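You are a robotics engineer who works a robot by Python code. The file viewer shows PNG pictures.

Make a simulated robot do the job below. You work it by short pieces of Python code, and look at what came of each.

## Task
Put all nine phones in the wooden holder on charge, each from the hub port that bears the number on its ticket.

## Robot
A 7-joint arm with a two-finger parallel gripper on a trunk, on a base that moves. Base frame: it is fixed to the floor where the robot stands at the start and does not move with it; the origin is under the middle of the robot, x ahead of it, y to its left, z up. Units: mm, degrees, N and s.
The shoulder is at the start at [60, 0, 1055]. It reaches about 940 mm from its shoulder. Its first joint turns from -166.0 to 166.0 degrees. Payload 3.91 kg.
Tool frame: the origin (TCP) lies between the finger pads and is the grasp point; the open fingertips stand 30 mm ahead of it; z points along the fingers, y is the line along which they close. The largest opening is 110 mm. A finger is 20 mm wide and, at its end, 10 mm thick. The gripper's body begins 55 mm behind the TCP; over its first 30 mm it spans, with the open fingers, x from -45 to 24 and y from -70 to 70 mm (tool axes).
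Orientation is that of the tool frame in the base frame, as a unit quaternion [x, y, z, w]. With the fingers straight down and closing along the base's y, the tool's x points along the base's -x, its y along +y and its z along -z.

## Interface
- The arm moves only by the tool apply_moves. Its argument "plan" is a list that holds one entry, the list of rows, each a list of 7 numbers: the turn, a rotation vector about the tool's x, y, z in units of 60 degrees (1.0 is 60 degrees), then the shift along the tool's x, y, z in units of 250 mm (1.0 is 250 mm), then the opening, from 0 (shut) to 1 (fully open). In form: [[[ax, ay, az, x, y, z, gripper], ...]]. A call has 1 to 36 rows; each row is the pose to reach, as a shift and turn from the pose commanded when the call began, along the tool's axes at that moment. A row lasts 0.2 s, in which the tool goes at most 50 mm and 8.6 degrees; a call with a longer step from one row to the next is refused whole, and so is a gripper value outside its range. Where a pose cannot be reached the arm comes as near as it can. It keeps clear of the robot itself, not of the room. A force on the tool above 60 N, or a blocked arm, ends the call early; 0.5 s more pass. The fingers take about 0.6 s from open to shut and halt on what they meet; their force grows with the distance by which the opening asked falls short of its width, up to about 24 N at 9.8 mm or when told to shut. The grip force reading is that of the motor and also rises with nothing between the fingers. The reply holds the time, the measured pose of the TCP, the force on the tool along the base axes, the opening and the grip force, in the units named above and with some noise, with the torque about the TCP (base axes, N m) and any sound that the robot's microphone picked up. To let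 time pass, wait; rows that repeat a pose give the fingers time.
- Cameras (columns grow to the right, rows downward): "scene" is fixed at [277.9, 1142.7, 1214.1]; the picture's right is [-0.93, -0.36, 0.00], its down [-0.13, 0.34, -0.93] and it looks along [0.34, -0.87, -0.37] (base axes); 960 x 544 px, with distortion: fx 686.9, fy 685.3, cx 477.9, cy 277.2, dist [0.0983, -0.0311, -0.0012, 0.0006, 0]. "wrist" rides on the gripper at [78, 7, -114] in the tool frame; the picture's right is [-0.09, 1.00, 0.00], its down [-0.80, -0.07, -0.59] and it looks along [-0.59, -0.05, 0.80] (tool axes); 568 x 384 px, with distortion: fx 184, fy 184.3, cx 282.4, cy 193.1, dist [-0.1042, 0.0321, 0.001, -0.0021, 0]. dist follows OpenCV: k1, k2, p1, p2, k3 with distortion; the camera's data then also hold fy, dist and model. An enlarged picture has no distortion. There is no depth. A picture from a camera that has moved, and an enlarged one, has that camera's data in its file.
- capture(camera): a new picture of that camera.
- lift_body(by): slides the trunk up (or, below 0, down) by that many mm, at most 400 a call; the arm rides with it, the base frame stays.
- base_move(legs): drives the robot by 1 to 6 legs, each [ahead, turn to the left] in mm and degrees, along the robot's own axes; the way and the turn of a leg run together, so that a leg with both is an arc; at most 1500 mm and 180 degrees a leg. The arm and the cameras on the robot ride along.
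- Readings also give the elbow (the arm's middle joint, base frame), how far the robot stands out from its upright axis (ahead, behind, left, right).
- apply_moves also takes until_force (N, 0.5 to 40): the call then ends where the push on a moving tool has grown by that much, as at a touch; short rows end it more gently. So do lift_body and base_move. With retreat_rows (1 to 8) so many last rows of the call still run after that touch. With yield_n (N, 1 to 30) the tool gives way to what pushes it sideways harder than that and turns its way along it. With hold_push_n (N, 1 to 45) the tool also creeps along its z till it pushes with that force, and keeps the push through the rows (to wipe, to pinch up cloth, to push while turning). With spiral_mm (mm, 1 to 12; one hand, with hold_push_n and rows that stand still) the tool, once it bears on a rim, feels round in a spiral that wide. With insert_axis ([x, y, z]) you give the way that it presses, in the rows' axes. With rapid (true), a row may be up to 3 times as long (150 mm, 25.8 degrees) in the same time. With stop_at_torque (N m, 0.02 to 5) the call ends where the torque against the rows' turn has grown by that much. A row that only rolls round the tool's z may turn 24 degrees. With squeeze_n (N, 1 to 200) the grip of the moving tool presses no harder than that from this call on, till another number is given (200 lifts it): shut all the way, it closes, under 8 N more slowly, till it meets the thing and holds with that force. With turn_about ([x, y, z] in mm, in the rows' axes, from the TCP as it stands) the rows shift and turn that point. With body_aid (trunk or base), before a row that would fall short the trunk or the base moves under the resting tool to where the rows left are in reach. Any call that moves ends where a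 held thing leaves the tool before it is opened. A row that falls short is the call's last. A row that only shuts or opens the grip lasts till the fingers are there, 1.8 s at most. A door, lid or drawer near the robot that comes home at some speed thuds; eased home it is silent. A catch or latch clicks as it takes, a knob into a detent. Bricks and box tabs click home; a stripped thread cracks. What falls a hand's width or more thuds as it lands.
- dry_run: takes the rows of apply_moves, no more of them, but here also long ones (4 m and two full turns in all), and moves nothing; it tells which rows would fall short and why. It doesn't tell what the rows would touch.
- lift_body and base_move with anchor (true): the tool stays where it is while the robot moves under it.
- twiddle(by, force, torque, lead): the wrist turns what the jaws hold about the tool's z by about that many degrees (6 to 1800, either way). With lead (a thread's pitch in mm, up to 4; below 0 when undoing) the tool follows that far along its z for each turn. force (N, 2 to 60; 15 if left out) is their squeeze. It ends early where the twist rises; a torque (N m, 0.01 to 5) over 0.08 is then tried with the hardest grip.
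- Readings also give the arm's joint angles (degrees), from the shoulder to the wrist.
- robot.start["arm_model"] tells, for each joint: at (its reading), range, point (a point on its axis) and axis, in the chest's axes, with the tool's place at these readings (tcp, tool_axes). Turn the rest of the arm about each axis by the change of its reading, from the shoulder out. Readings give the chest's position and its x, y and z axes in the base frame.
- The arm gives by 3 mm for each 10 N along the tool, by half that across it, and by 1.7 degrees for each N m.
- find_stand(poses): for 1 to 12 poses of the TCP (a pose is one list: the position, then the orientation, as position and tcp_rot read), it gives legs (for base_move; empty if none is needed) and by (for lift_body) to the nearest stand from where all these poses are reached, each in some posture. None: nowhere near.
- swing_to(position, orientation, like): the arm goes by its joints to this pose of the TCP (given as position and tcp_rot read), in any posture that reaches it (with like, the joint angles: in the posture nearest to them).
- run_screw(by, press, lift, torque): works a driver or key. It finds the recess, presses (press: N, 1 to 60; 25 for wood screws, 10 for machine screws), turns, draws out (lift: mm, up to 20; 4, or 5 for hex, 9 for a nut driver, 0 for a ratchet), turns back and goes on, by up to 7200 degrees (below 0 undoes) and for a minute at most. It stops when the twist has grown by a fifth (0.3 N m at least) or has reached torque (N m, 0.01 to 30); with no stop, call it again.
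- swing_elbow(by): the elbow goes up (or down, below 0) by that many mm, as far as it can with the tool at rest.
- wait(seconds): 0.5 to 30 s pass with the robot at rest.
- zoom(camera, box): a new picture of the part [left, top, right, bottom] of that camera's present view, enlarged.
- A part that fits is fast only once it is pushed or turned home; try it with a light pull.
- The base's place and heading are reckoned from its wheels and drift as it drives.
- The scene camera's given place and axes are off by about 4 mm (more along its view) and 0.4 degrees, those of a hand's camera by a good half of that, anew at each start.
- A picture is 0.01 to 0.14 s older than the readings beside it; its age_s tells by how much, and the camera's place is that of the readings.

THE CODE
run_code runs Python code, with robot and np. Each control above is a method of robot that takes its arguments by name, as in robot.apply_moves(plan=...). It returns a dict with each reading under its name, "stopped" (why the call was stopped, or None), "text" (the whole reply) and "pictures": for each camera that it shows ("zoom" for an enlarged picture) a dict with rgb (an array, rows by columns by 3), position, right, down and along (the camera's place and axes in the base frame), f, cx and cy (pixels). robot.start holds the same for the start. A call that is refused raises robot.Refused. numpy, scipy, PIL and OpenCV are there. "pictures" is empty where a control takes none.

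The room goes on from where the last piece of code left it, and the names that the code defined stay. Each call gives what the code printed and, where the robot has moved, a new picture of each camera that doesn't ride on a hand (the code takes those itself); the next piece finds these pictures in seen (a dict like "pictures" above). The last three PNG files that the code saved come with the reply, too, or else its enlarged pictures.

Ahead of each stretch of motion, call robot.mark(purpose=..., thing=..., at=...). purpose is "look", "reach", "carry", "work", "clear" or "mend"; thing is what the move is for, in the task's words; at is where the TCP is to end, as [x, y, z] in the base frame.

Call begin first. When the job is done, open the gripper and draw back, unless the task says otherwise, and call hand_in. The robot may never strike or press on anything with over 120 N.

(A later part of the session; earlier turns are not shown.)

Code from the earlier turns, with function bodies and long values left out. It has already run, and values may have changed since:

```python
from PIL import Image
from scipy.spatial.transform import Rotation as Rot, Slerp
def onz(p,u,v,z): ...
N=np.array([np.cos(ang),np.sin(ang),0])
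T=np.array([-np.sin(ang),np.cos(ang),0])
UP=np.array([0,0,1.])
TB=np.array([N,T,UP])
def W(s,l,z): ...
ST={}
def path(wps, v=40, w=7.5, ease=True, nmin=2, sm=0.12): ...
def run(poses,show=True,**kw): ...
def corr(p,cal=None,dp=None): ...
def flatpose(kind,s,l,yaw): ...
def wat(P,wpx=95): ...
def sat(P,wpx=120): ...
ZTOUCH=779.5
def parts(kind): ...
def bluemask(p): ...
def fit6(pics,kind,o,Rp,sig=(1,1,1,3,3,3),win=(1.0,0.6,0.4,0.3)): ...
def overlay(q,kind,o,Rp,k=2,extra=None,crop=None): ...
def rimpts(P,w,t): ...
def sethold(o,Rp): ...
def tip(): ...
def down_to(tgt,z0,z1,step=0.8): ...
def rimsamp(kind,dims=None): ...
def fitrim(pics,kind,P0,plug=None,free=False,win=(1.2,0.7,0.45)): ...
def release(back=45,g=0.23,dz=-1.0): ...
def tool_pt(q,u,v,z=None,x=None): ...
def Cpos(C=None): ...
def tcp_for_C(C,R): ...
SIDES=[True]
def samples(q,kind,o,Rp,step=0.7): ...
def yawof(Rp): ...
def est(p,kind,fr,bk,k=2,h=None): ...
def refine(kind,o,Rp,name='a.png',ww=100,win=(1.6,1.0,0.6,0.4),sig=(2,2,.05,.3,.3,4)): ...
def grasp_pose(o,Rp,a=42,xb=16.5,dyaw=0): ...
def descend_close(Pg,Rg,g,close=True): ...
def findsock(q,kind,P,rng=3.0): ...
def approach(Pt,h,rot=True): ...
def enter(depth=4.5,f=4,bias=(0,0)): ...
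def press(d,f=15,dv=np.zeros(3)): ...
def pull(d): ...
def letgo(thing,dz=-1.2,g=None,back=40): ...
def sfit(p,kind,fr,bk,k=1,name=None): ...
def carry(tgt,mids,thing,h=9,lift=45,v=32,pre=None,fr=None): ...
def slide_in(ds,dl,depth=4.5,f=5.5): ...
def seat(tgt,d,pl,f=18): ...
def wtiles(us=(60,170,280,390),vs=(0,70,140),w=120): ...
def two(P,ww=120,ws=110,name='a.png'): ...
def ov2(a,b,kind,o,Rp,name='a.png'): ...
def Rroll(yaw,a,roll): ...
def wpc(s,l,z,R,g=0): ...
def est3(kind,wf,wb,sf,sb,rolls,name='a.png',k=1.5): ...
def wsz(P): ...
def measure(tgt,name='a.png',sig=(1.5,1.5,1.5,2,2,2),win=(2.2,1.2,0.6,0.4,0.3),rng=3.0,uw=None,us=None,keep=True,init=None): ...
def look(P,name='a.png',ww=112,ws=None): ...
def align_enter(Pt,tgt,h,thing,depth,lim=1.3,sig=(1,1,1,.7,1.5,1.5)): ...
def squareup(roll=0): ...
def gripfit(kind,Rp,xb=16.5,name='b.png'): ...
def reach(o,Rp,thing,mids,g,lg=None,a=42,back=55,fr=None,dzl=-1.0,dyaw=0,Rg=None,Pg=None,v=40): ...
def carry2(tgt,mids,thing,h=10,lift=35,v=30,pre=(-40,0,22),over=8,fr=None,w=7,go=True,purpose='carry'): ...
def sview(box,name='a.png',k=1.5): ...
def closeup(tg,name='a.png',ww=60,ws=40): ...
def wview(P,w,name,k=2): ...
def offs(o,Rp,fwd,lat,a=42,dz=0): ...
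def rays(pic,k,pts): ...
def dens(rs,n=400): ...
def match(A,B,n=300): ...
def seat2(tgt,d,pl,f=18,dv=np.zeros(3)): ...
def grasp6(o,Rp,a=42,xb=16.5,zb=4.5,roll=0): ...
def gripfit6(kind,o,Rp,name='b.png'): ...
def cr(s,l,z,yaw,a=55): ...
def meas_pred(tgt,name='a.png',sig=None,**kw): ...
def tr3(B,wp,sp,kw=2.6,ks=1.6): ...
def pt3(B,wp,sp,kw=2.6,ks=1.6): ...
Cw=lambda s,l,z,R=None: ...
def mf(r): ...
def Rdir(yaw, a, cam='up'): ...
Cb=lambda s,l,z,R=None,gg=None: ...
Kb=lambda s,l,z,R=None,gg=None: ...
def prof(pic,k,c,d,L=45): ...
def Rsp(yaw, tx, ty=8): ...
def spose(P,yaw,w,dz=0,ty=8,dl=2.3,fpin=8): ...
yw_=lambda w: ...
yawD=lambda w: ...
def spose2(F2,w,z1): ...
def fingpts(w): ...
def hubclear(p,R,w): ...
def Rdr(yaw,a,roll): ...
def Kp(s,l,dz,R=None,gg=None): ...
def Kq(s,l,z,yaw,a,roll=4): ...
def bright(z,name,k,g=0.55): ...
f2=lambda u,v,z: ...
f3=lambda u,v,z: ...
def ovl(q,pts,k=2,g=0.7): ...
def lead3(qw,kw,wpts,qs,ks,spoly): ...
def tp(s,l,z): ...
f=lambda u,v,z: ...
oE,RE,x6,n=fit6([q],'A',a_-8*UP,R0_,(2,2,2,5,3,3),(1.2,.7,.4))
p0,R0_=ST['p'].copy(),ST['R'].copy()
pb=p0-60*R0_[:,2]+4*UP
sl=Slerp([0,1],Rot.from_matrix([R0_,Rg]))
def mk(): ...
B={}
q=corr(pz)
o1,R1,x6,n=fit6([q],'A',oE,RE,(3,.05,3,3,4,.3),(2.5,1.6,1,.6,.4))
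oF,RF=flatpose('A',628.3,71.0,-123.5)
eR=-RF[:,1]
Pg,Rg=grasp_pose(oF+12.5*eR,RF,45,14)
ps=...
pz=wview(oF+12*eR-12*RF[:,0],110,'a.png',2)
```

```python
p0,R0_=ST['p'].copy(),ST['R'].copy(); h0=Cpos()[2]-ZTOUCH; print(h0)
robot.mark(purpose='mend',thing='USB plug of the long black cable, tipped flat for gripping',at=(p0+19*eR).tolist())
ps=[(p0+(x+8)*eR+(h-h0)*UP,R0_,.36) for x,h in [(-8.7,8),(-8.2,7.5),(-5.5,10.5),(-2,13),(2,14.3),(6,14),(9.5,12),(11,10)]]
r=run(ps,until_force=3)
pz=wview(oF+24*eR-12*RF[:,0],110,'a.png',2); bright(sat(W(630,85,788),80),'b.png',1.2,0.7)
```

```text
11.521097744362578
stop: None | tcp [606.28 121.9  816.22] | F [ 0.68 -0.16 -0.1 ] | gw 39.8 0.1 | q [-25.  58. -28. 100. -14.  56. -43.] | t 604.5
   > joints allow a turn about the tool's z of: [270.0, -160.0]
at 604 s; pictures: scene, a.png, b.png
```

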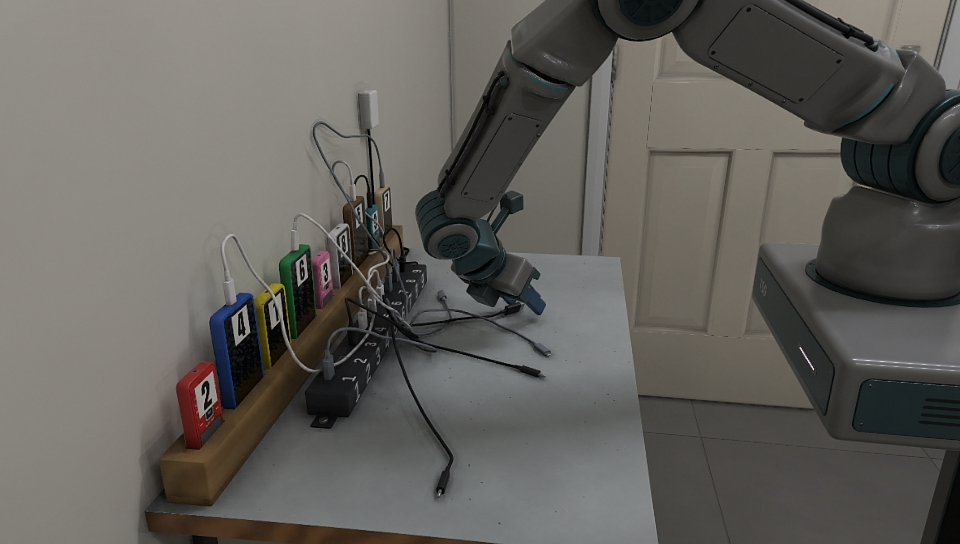

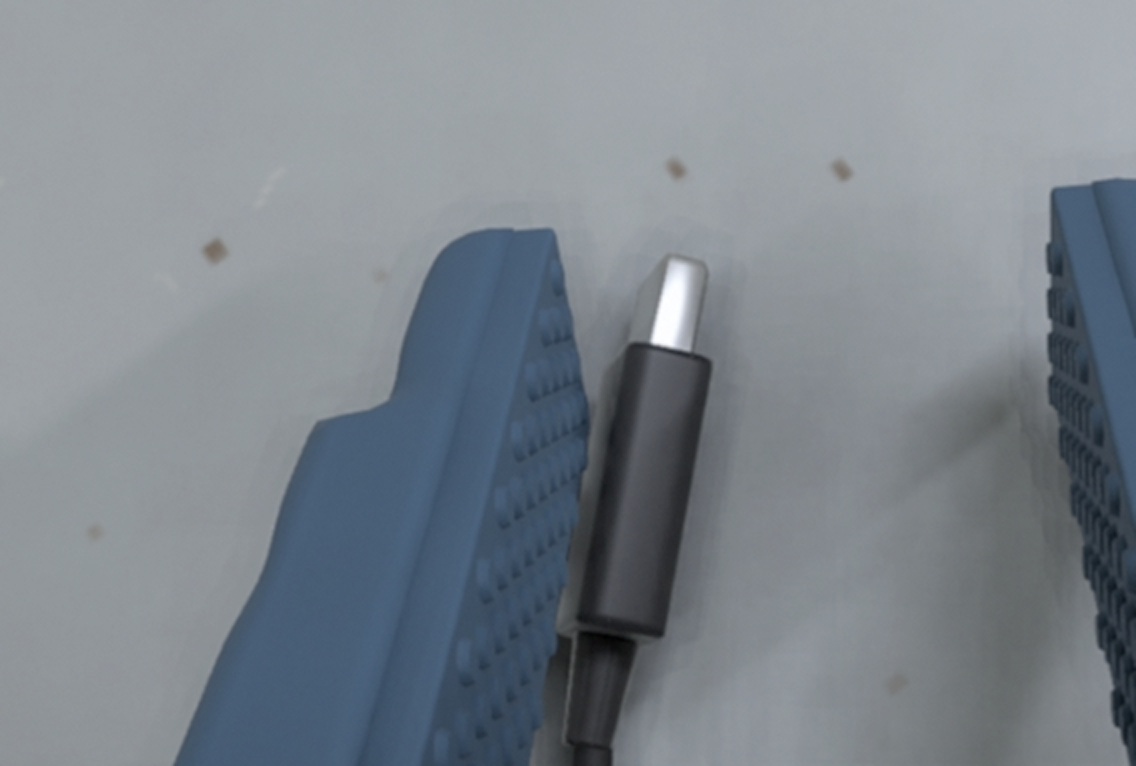

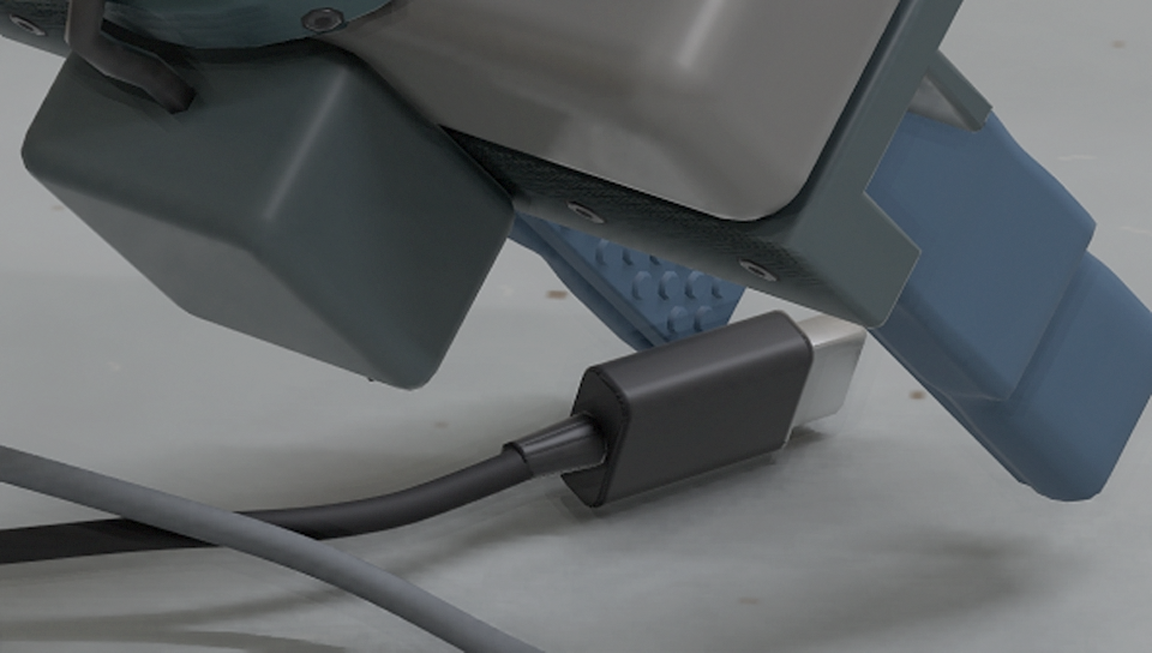

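```python
p0,R0_=ST['p'].copy(),ST['R'].copy(); h0=Cpos()[2]-ZTOUCH; print(h0)
dB=-RF[:,0]
robot.mark(purpose='mend',thing='USB plug of the long black cable, pressed flat for gripping',at=(p0+22*eR).tolist())
ps=[(p0+x*eR+(h-h0)*UP+b*dB,R0_,.36) for x,h,b in [(-0.5,15,1),(2,21,3),(7.5,21,4),(10,18.5,4),(12.5,16.5,4),(16,14.5,4),(19,12,4),(21,10,4),(22,8.8,4),(22.3,8.0,4)]]
r=run(ps,until_force=3.5); print(Cpos()[2]-ZTOUCH)
pz=wview(oF+34*eR-12*RF[:,0],110,'a.png',2); bright(sat(W(620,92,788),80),'b.png',1.2,0.7)
```

```text
8.538198915282237
stop: stopped in row 8: the force on the tool changed by as much as was asked; the commanded pose now lies on the row's line, as far along as the tool got | tcp [594.25 134.06 823.65] | F [0.41 0.42 1.8 ] | gw 39.9 0.4 | q [-27.  56. -28. 103. -14.  56. -41.] | t 606.8
   > joints allow a turn about the tool's z of: [280.0, -160.0]
   > stopped in row 8: the force on the tool changed by as much as was asked; the commanded pose now lies on the row's line, as far along as the tool got
15.975471616171262
at 607 s; pictures: scene, a.png, b.png
```

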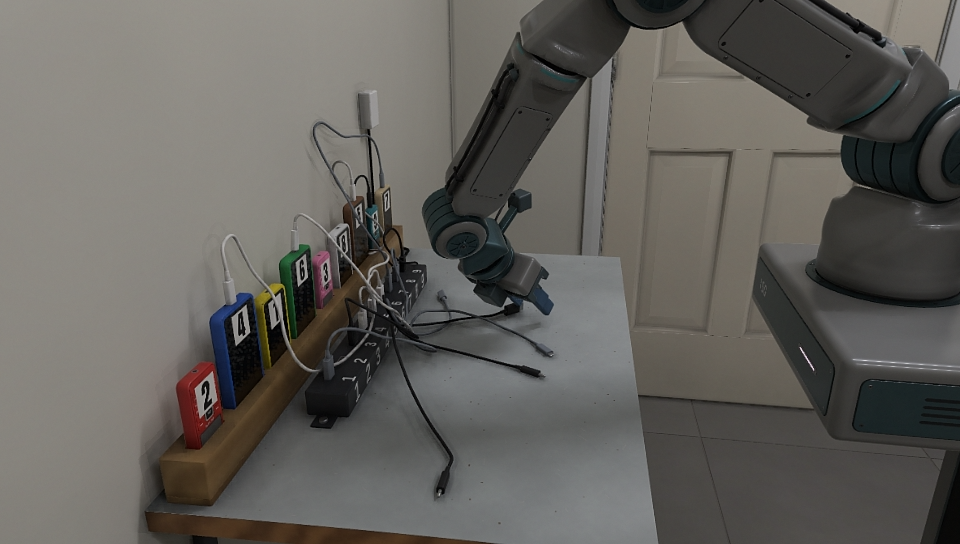

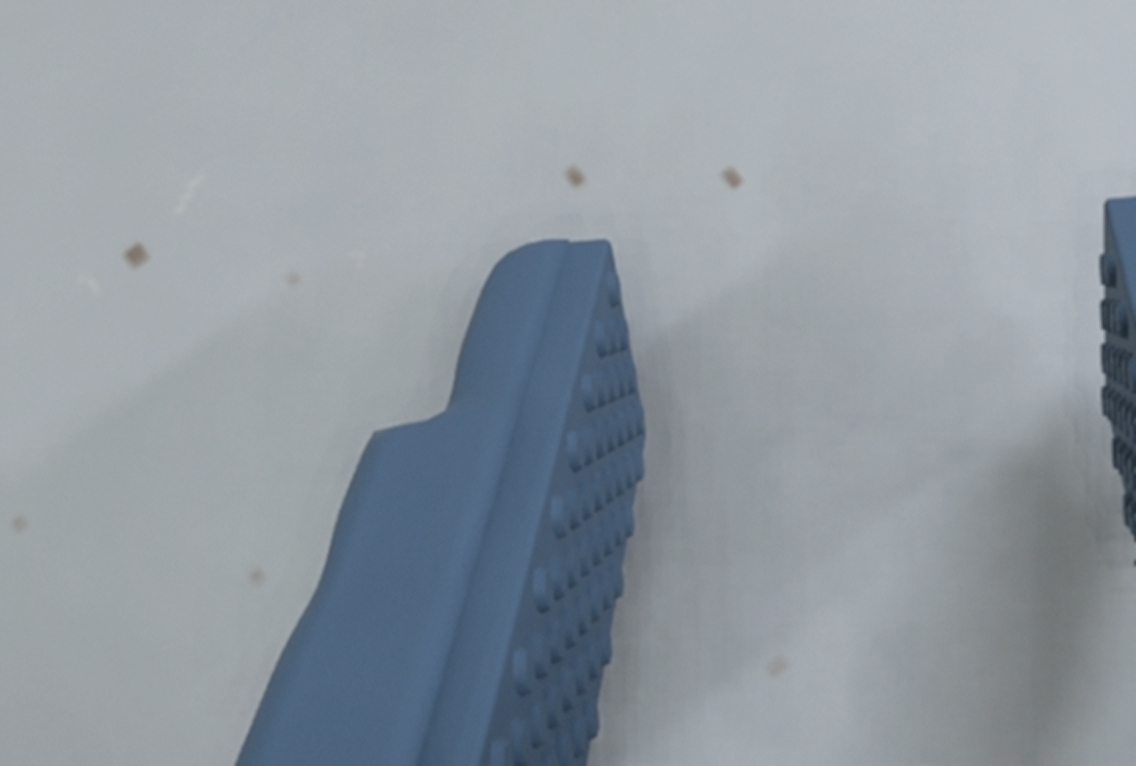

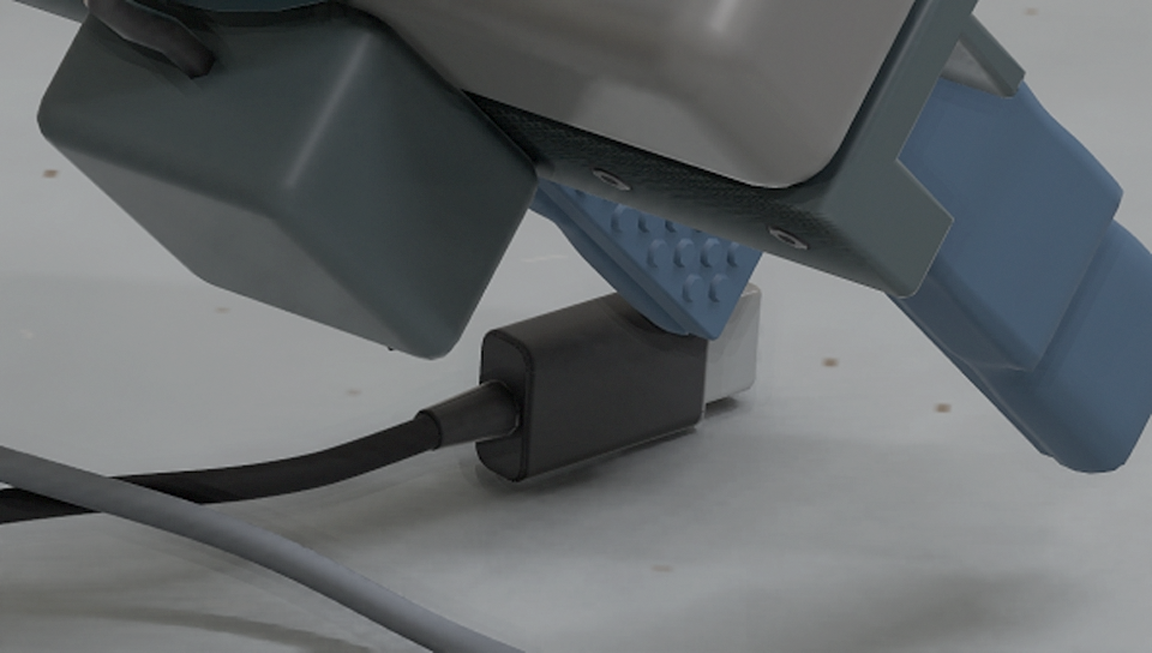

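```python
zs=sat(W(620,92,788),80); q=corr(zs); f=lambda u,v,z: onz(q,(u+.5)/1.2-.5,(v+.5)/1.2-.5,z)
a_,b_=f(703,425,780.5),f(522,482,780.5); print(TB@a_,TB@b_,np.linalg.norm(a_-b_))
d=(a_-b_)/np.linalg.norm(a_-b_); y=np.cross(UP,d); R0e=np.array([d,y,np.cross(d,y)]).T@Rot.from_euler('x',90,degrees=True).as_matrix()
SIDES[0]=True; oE,RE,x6,n=fit6([q],'A',a_+7.5*UP+4*y,R0e,(2,.3,2,5,3,1),(1.2,.7,.4)); print(TB@oE,yawof(RE),x6,n,TB@RE)
w=ST['gw']; pts=[ST['p']+ST['R']@np.array([-10,0.85+sg*(w/2+t),30]) for sg in (1,-1) for t in (0,5,10)]
Image.fromarray(overlay(q,'A',oE,RE,1.4,np.array(pts))).save('b.png')
for P in pts: v=P-oE; print('xb',round(-v@d,1),'right',round(-v@y,1),'h',round(P[2]-780,1))
```

```text
[605.88  98.95 780.5 ] [623.31 115.42 780.5 ] 23.980356420210196
[611.08  62.2  772.24] -136.22084575251301 [ 21.47 -15.76 -26.29   4.38   0.39  -0.37] [137] [[-0.72 -0.06 -0.69]
 [-0.69  0.05  0.72]
 [-0.01  1.   -0.08]]
xb 18.4 right 80.6 h 15.4
xb 17.2 right 85.5 h 15.4
xb 16.0 right 90.3 h 15.4
xb 27.6 right 41.8 h 15.5
xb 28.8 right 36.9 h 15.6
xb 29.9 right 32.1 h 15.6
at 607 s; pictures: b.png
```

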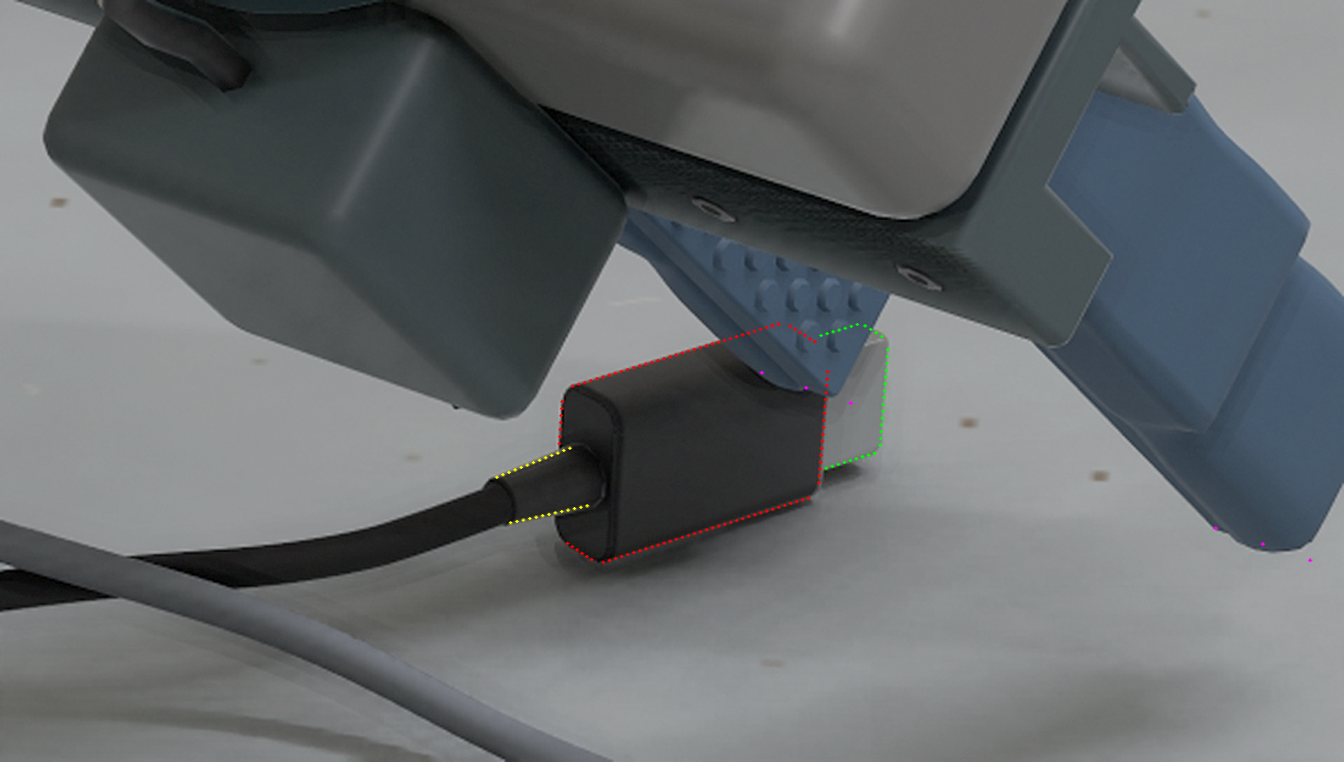

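```python
for P in pts: v=P-a_; print('xb',round(-v@d,1),'right of near face',round(-v@y,1),'h',round(P[2]-780,1))
# real finger corner as seen by the scene camera, taken at the top height
for uv in [(712,338),(688,335),(660,322)]:
    v=f(*uv,796)-a_; print(uv,'xb',round(-v@d,1),'right',round(-v@y,1))
v=f(530,350,795)-a_; print('top near rear corner','xb',round(-v@d,1),'right',round(-v@y,1))
v=f(492,330,796)-a_; print('top far rear corner','xb',round(-v@d,1),'right',round(-v@y,1))
```

```text
xb -3.1 right of near face 50.3 h 15.4
xb -4.3 right of near face 55.2 h 15.4
xb -5.4 right of near face 60.1 h 15.4
xb 6.1 right of near face 11.5 h 15.5
xb 7.3 right of near face 6.6 h 15.6
xb 8.4 right of near face 1.8 h 15.6
(712, 338) xb 7.1 right 9.9
(688, 335) xb 8.6 right 7.9
(660, 322) xb 8.9 right 3.6
top near rear corner xb 22.7 right -0.5
top far rear corner xb 24.2 right -5.0
at 607 s; pictures: none, as the robot has not moved
```

```python
c=TB@(a_+4*y); oF,RF=flatpose('A',c[0],c[1],np.degrees(np.arctan2(d@T,d@N))); eR=-RF[:,1]; gO=0.27; hw_=gO*110/2
Pg,Rg=grasp_pose(oF-hw_*eR,RF,45,15)
robot.mark(purpose='mend',thing='USB plug of the long black cable, pressed flat for gripping',at=(Pg+16*UP).tolist())
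ps=path([(ST['p']+7*UP,ST['R'],0.36),(Pg+24*UP+8*eR,Rg,gO),(Pg+21*UP,Rg,gO)],v=14,w=5)
r=run(ps)
pz=wview(oF-12*RF[:,0],100,'a.png',2); zs=bright(sat(W(620,100,788),80),'b.png',1.2,0.7)
```

```text
stop: None | tcp [640.54 106.08 827.58] | F [0.19 0.37 0.1 ] | gw 29.8 0.0 | q [-18.  61. -27.  87.  -8.  69. -42.] | t 608.5
   > joints allow a turn about the tool's z of: [260.0, -160.0]
at 609 s; pictures: scene, a.png, b.png
```

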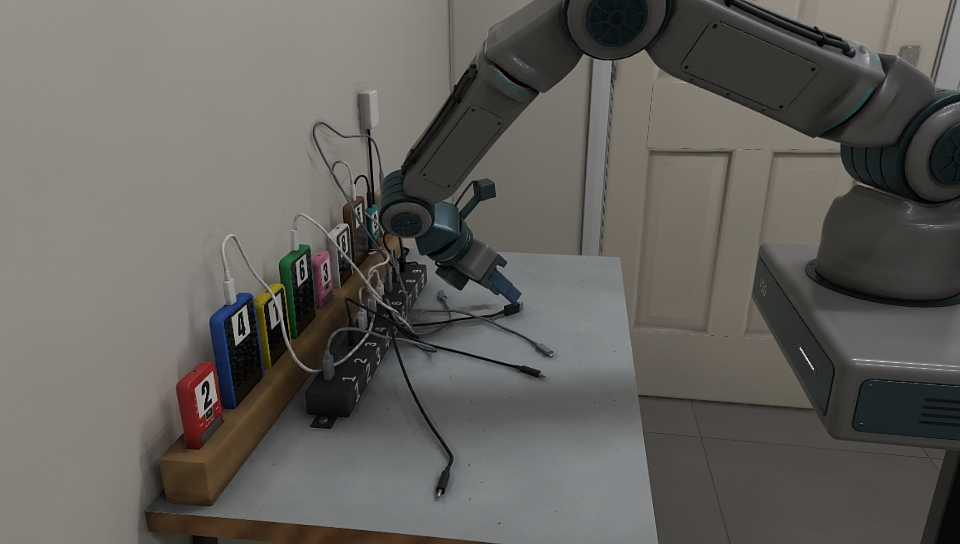

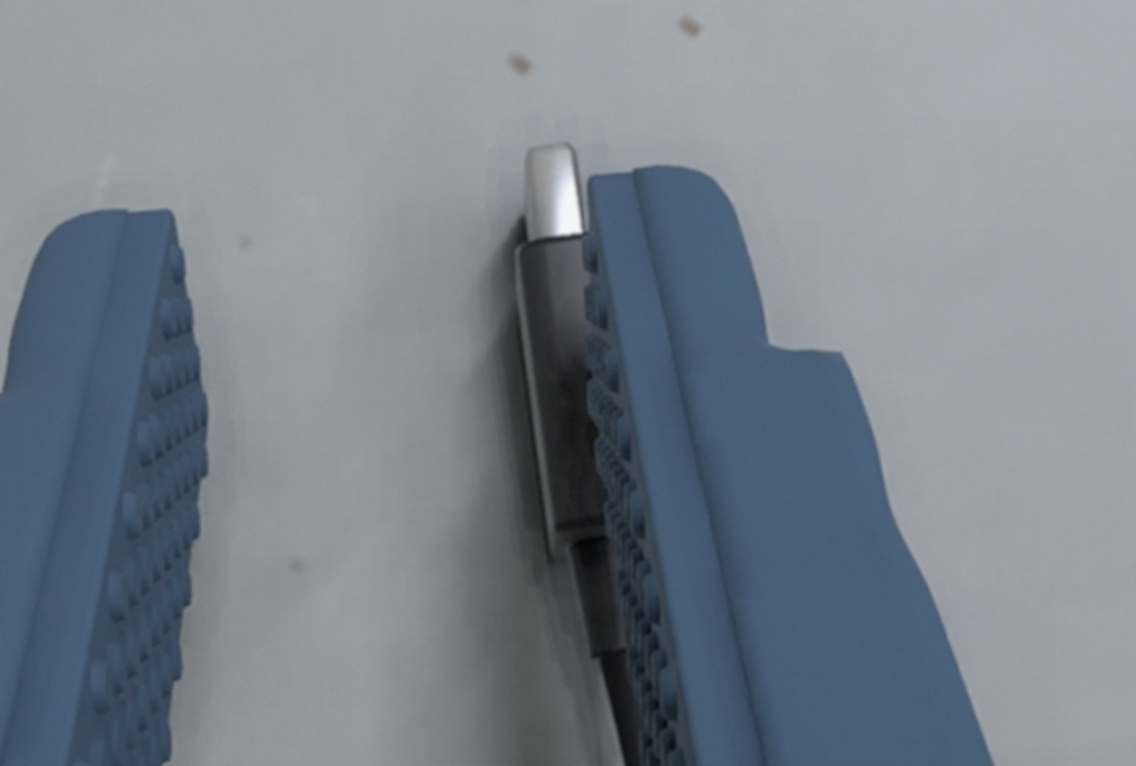

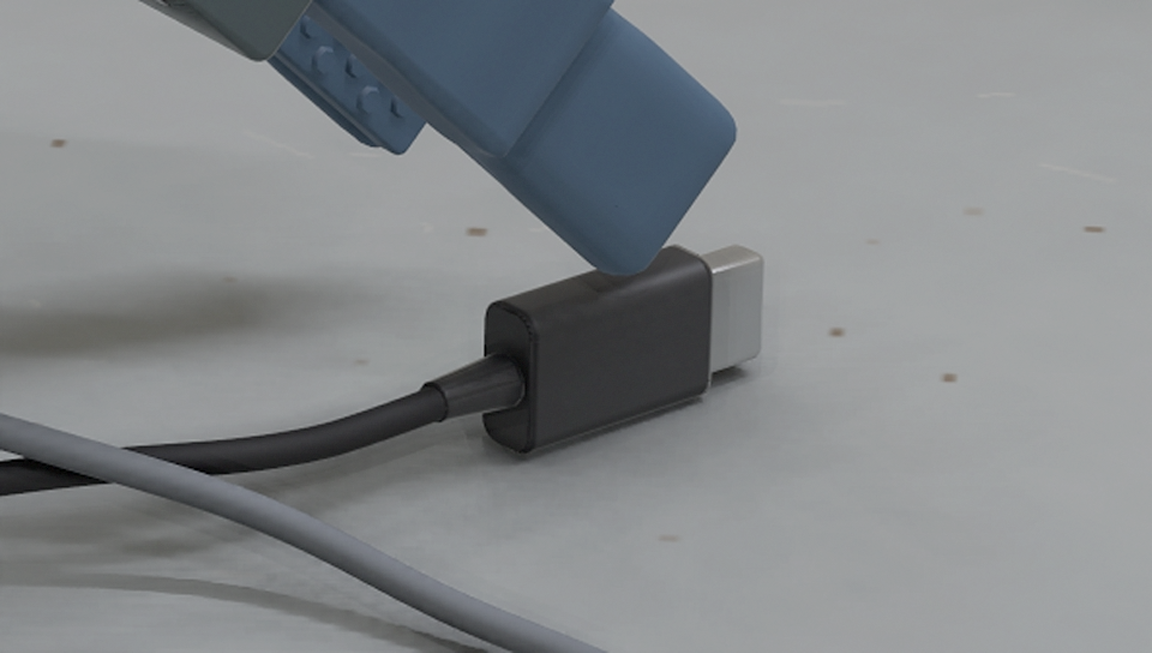

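```python
p0,R0_=ST['p'].copy(),ST['R'].copy(); h0=Cpos()[2]-ZTOUCH; print(h0)
ps=[(p0+(x-1.3)*eR+(h-h0)*UP,R0_,gO) for x,h in [(0,18.5),(0,16.3),(0.3,15.0),(2,14.8),(4.5,14.8),(7.5,14.3),(10.5,13.2),(13.5,11.5),(16,9.3),(18,6.8),(19.5,4.5)]]
r=run(ps,until_force=11); print(Cpos()[2]-ZTOUCH,(ST['p']-p0)@eR)
pz=wview(oF+10*eR-12*RF[:,0],100,'a.png',2); zs=bright(sat(W(615,104,788),80),'b.png',1.2,0.7)
```

```text
19.72036606961126
stop: None | tcp [627.83 118.45 813.68] | F [-0.52  0.43  0.4 ] | gw 29.8 0.0 | q [-19.  61. -26.  89.  -8.  66. -40.] | t 611.2
   > joints allow a turn about the tool's z of: [260.0, -160.0]
5.818475155169381 17.71651601984833
at 611 s; pictures: scene, a.png, b.png
```

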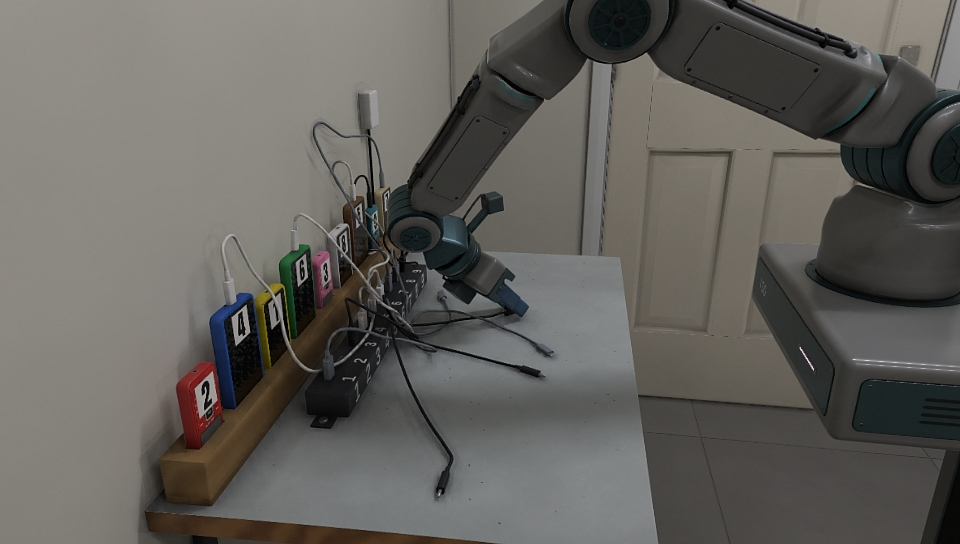

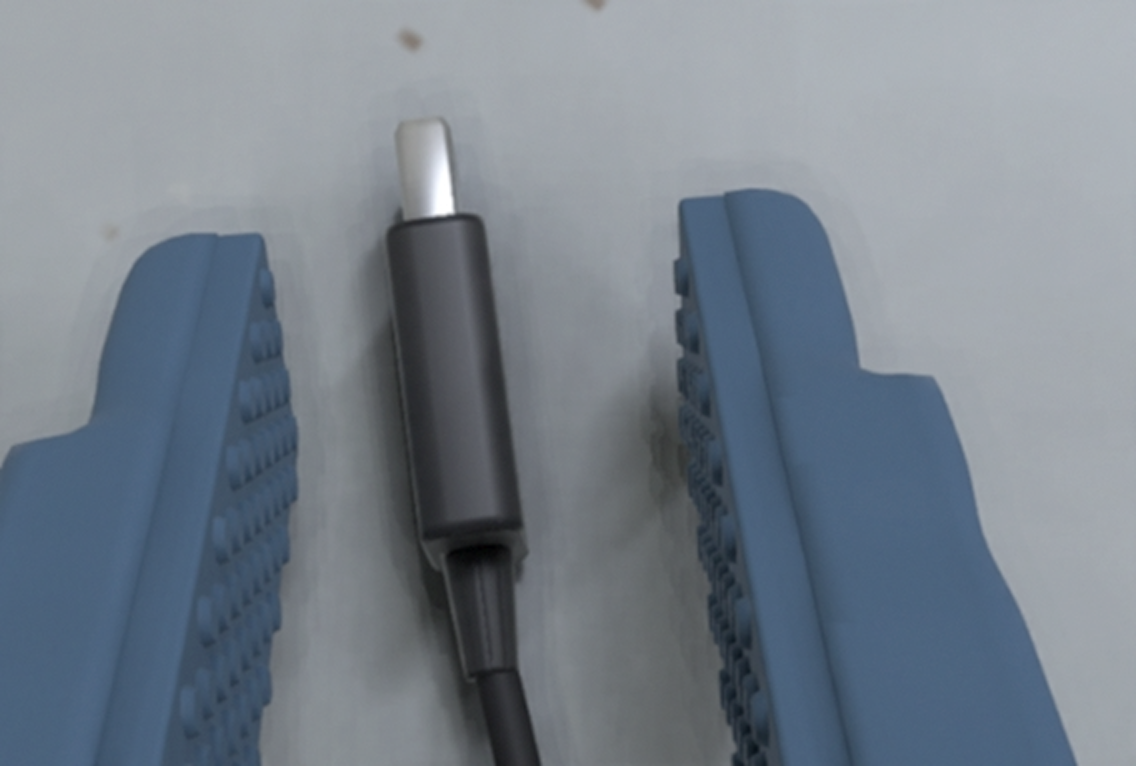

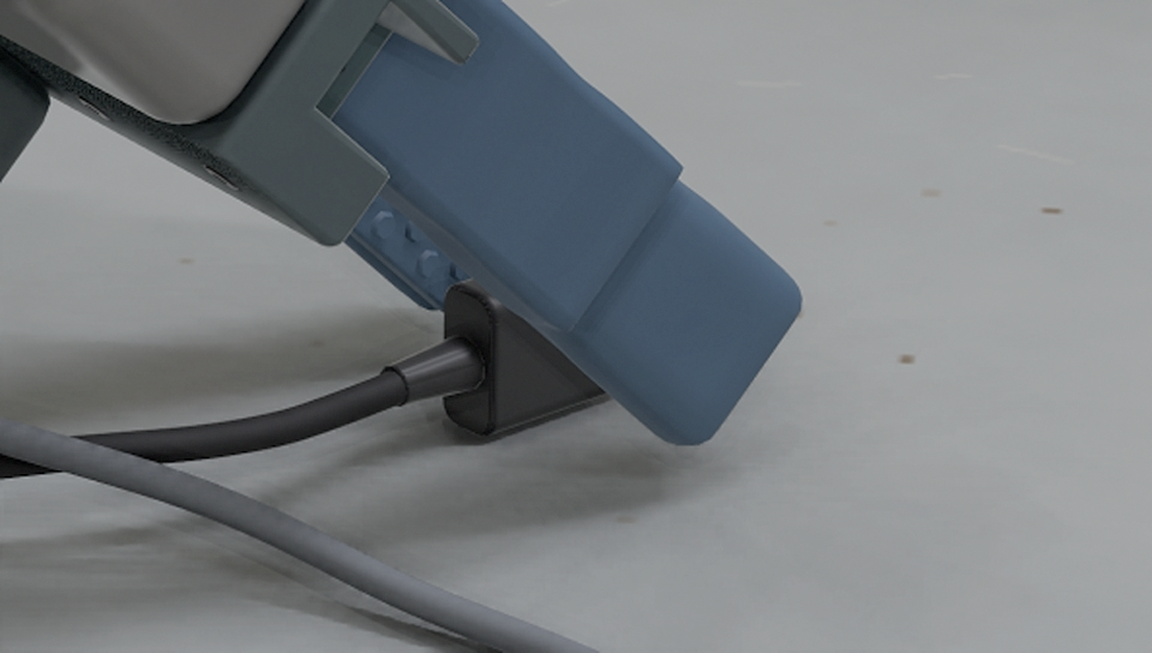

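```python
q=corr(pz); g_=lambda u,v,z: onz(q,(u+.5)/2-.5,(v+.5)/2-.5,z)
f_,r_=g_(435,219,796),g_(472,528,796); d=(f_-r_); print(np.linalg.norm(d)); d/=np.linalg.norm(d); yw=np.degrees(np.arctan2(d@T,d@N)); eR=np.cross(d,UP); print(TB@f_,yw)
Rt=Rdr(yw,45,15); Fv=np.array([-10,0.85+ST['gw']/2+8.3,30]); print('right finger lower?',(Rt@np.array([0,1,0]))[2])
Ft=f_-14*d+2.7*eR; Pt_=Ft-Rt@Fv
p0,R0_=ST['p'].copy(),ST['R'].copy()
robot.mark(purpose='mend',thing='USB plug of the long black cable, pressed flat for gripping',at=Pt_.tolist())
ps=path([(p0+15*UP,R0_,gO),(Pt_+8*UP+3*eR,Rt,gO),(Pt_+3.5*UP,Rt,gO)],v=9,w=5)
run(ps,show=False)
r=run([(Pt_+z*UP,Rt,gO) for z in (2,0.8,0,-0.8,-1.6,-2.4,-3.2)],until_force=2.5)
print('finger pt rel',(ST['p']+ST['R']@Fv-f_)@np.array([-d,eR,UP]).T)
pz=wview(f_-12*d,100,'a.png',2); zs=bright(sat(W(615,104,788),80),'b.png',1.2,0.7)
```

```text
24.600453897754097
[608.59  97.28 796.  ] -133.60011743713474
right finger lower? -0.2588190451025208
stop: stopped in row 6: the force on the tool changed by as much as was asked; the commanded pose now lies on the row's line, as far along as the tool got | tcp [636.35 108.67 829.01] | F [-0.31 -0.03  0.6 ] | gw 30.1 0.0 | q [-27.  60. -33.  95. -13.  57. -29.] | t 614.9
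   > joints allow a turn about the tool's z of: [260.0, -170.0]
   > stopped in row 6: the force on the tool changed by as much as was asked; the commanded pose now lies on the row's line, as far along as the tool got
finger pt rel [13.15  3.83 -0.41]
at 615 s; pictures: scene, a.png, b.png
```

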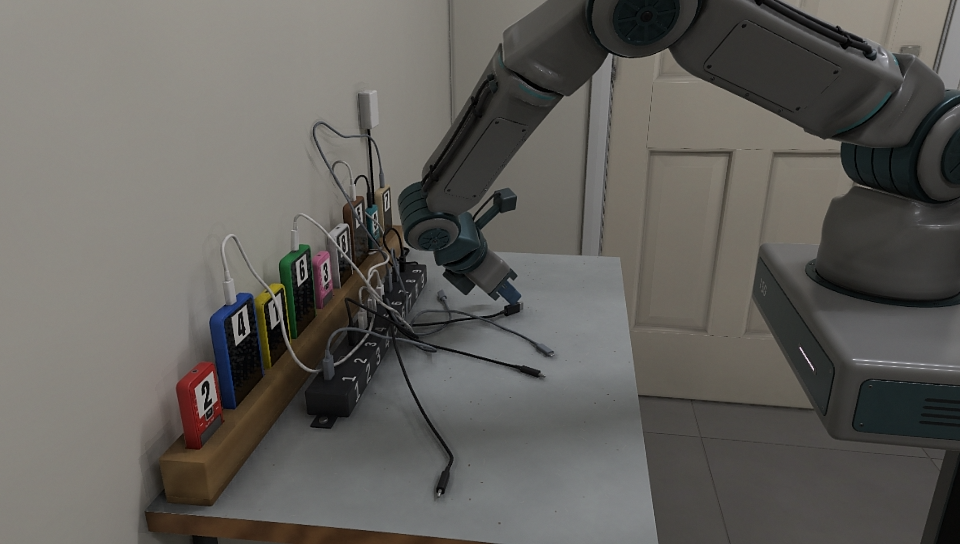

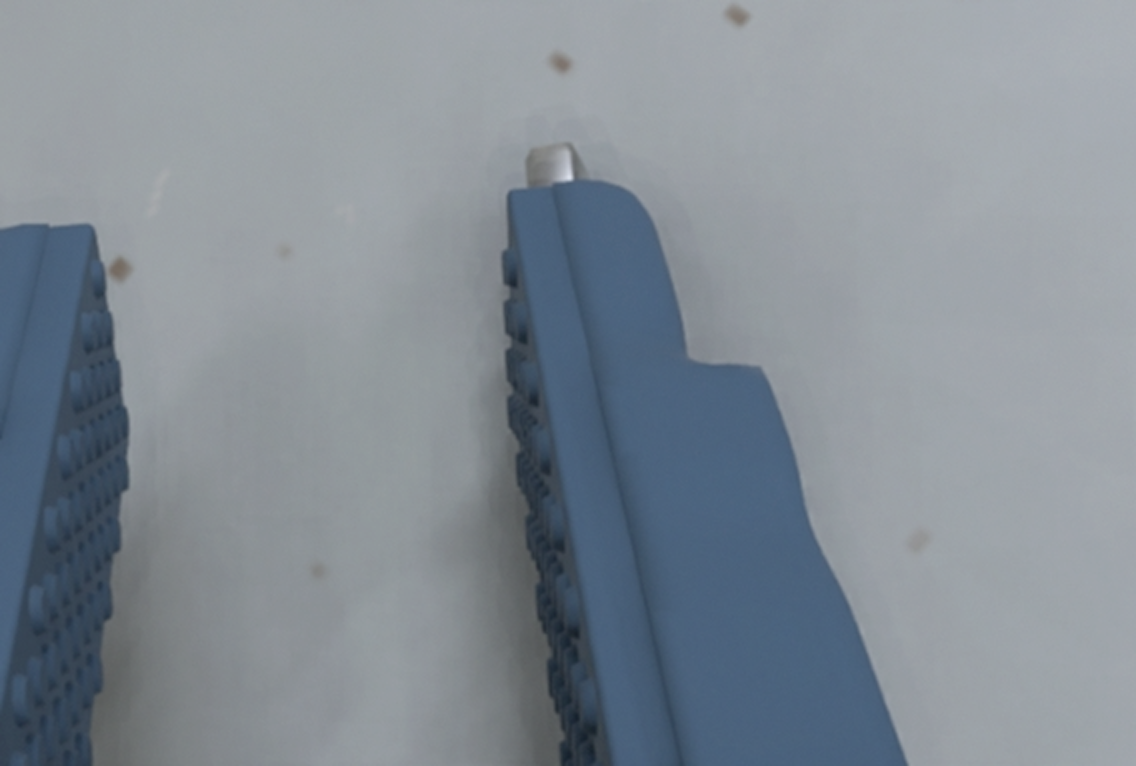

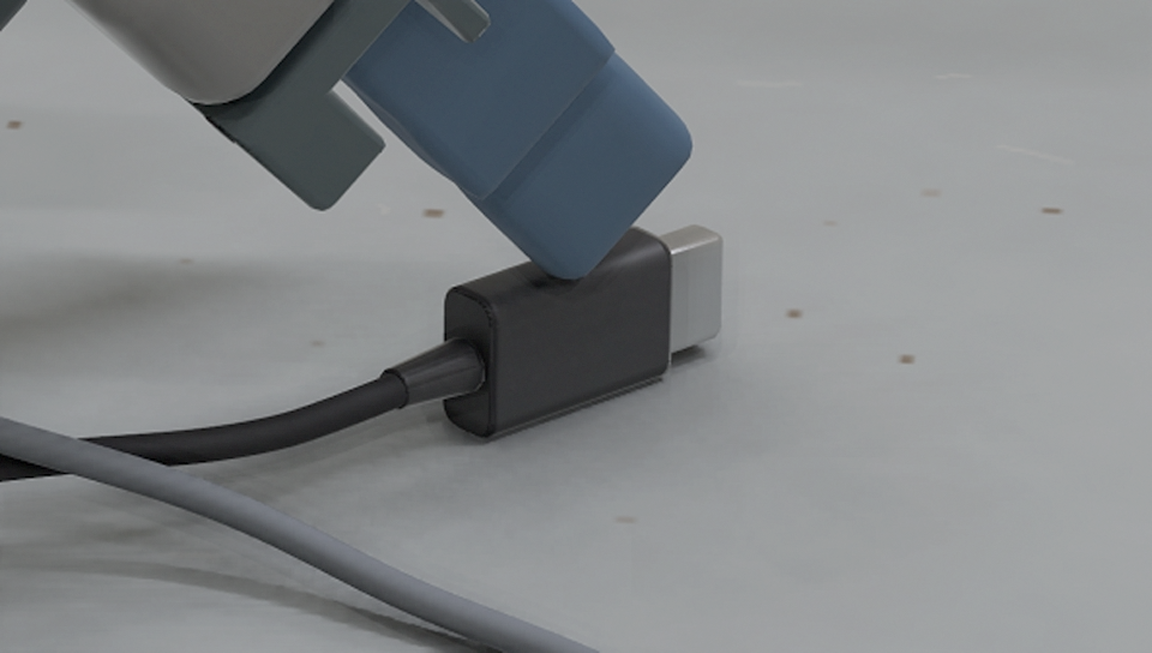

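```python
pc,Rc=ST['p'].copy(),ST['R'].copy()
ps=[(pc+x*eR+z*UP,Rc,gO) for x,z in [(0,-1.2),(0.3,-2.0),(2,-2.2),(4.1,-2.4),(6.3,-2.6),(8.5,-2.8),(10.6,-3.2),(12.7,-3.8)]]
r=run(ps,until_force=14); print((ST['p']-pc)@np.array([-d,eR,UP]).T)
pz=wview(f_+8*eR-12*d,100,'a.png',2); zs=bright(sat(W(615,104,788),80),'b.png',1.2,0.7)
```

```text
stop: None | tcp [626.28 117.29 826.58] | F [-3.01  1.63  6.3 ] | gw 30.2 0.8 | q [-28.  60. -32.  97. -13.  57. -28.] | t 616.9
   > joints allow a turn about the tool's z of: [260.0, -170.0]
[-0.7  13.24 -2.43]
at 617 s; pictures: scene, a.png, b.png
```

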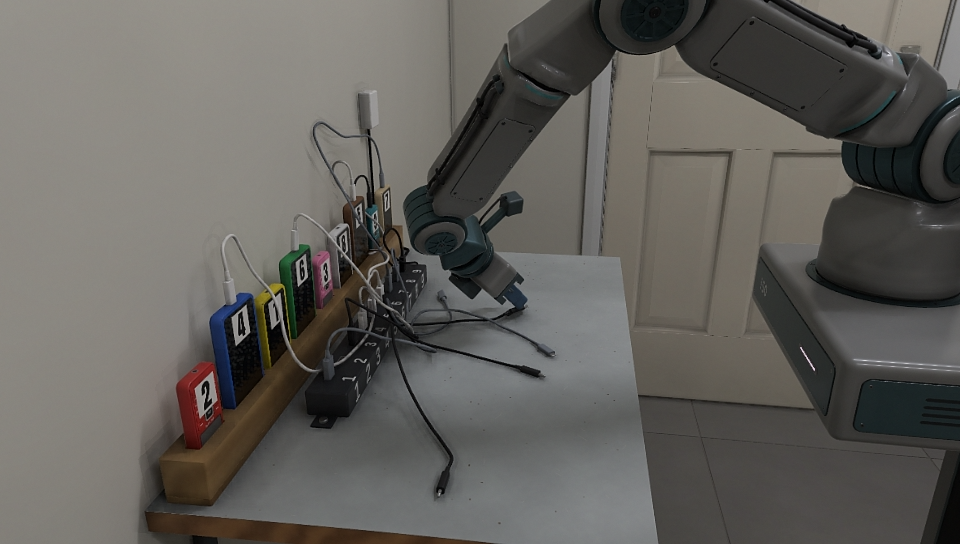

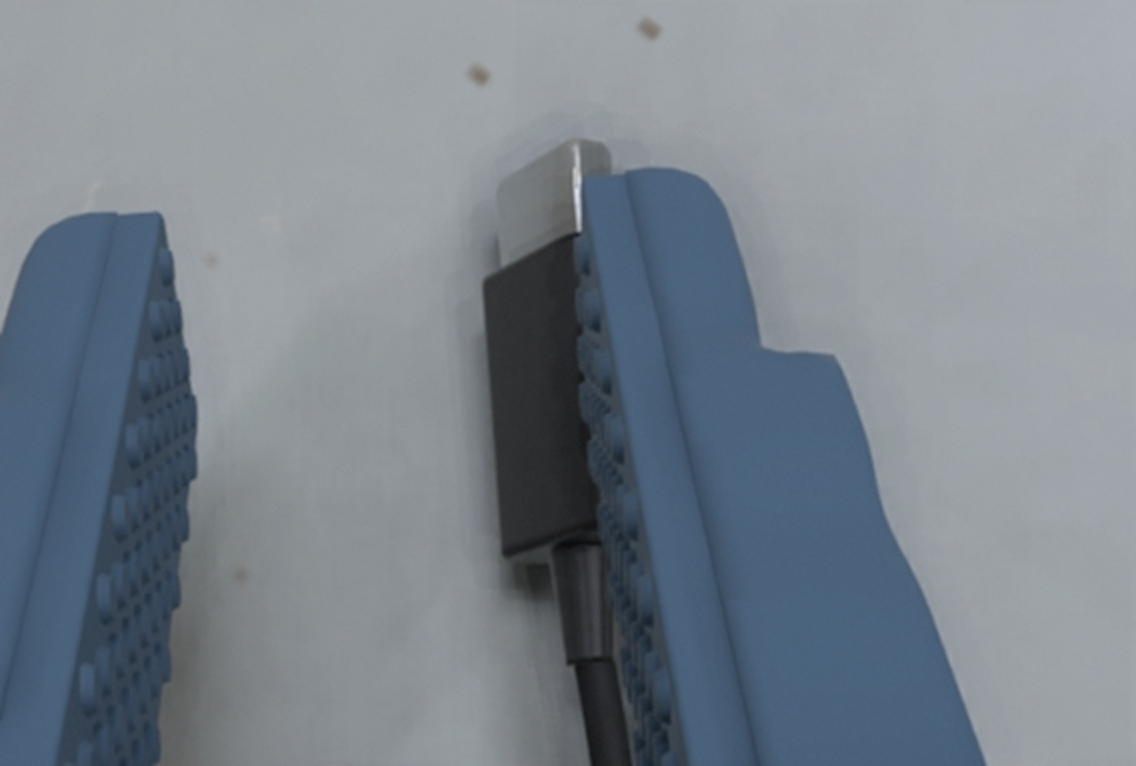

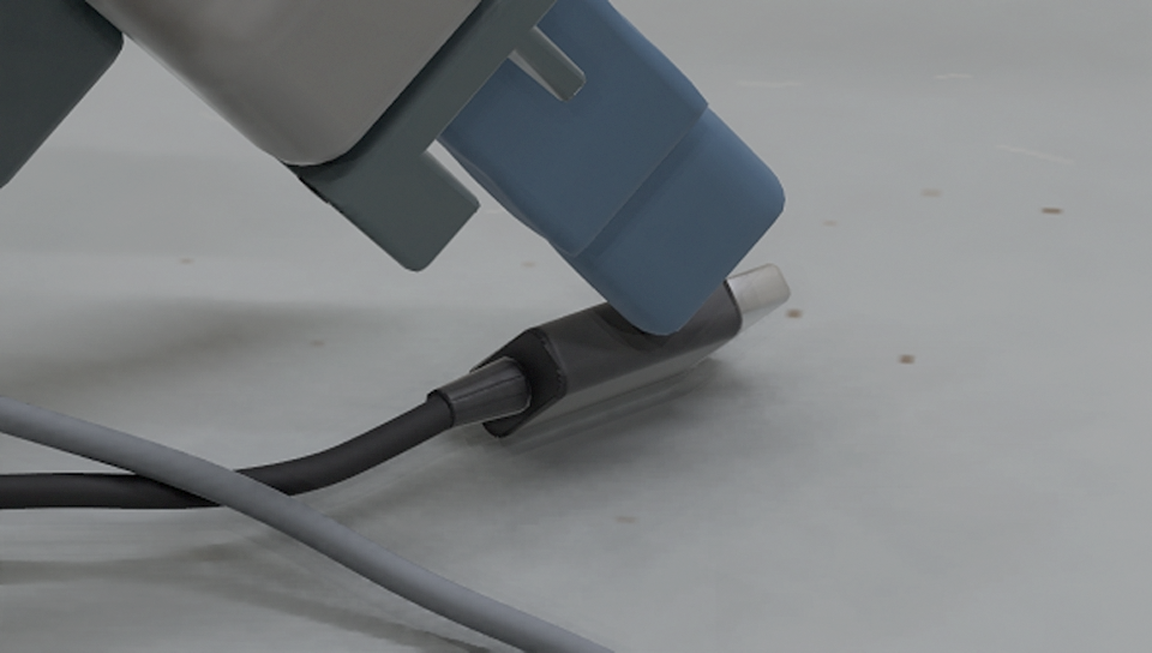

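```python
ps=[(pc+x*eR+z*UP,Rc,gO) for x,z in [(14,-5.3),(15.2,-7),(16,-8.6),(16.3,-10),(16.3,-11.2)]]
r=run(ps,until_force=12); print((ST['p']-pc)@np.array([-d,eR,UP]).T)
pz=wview(f_+10*eR-12*d-8*UP,100,'a.png',2); zs=bright(sat(W(615,104,788),80),'b.png',1.2,0.7)
```

```text
stop: None | tcp [625.58 120.12 816.66] | F [-1.    0.13  0.5 ] | gw 30.1 0.1 | q [-28.  60. -32.  97. -13.  55. -27.] | t 618.3
   > joints allow a turn about the tool's z of: [260.0, -180.0]
[  0.86  15.7  -12.35]
at 618 s; pictures: scene, a.png, b.png
```

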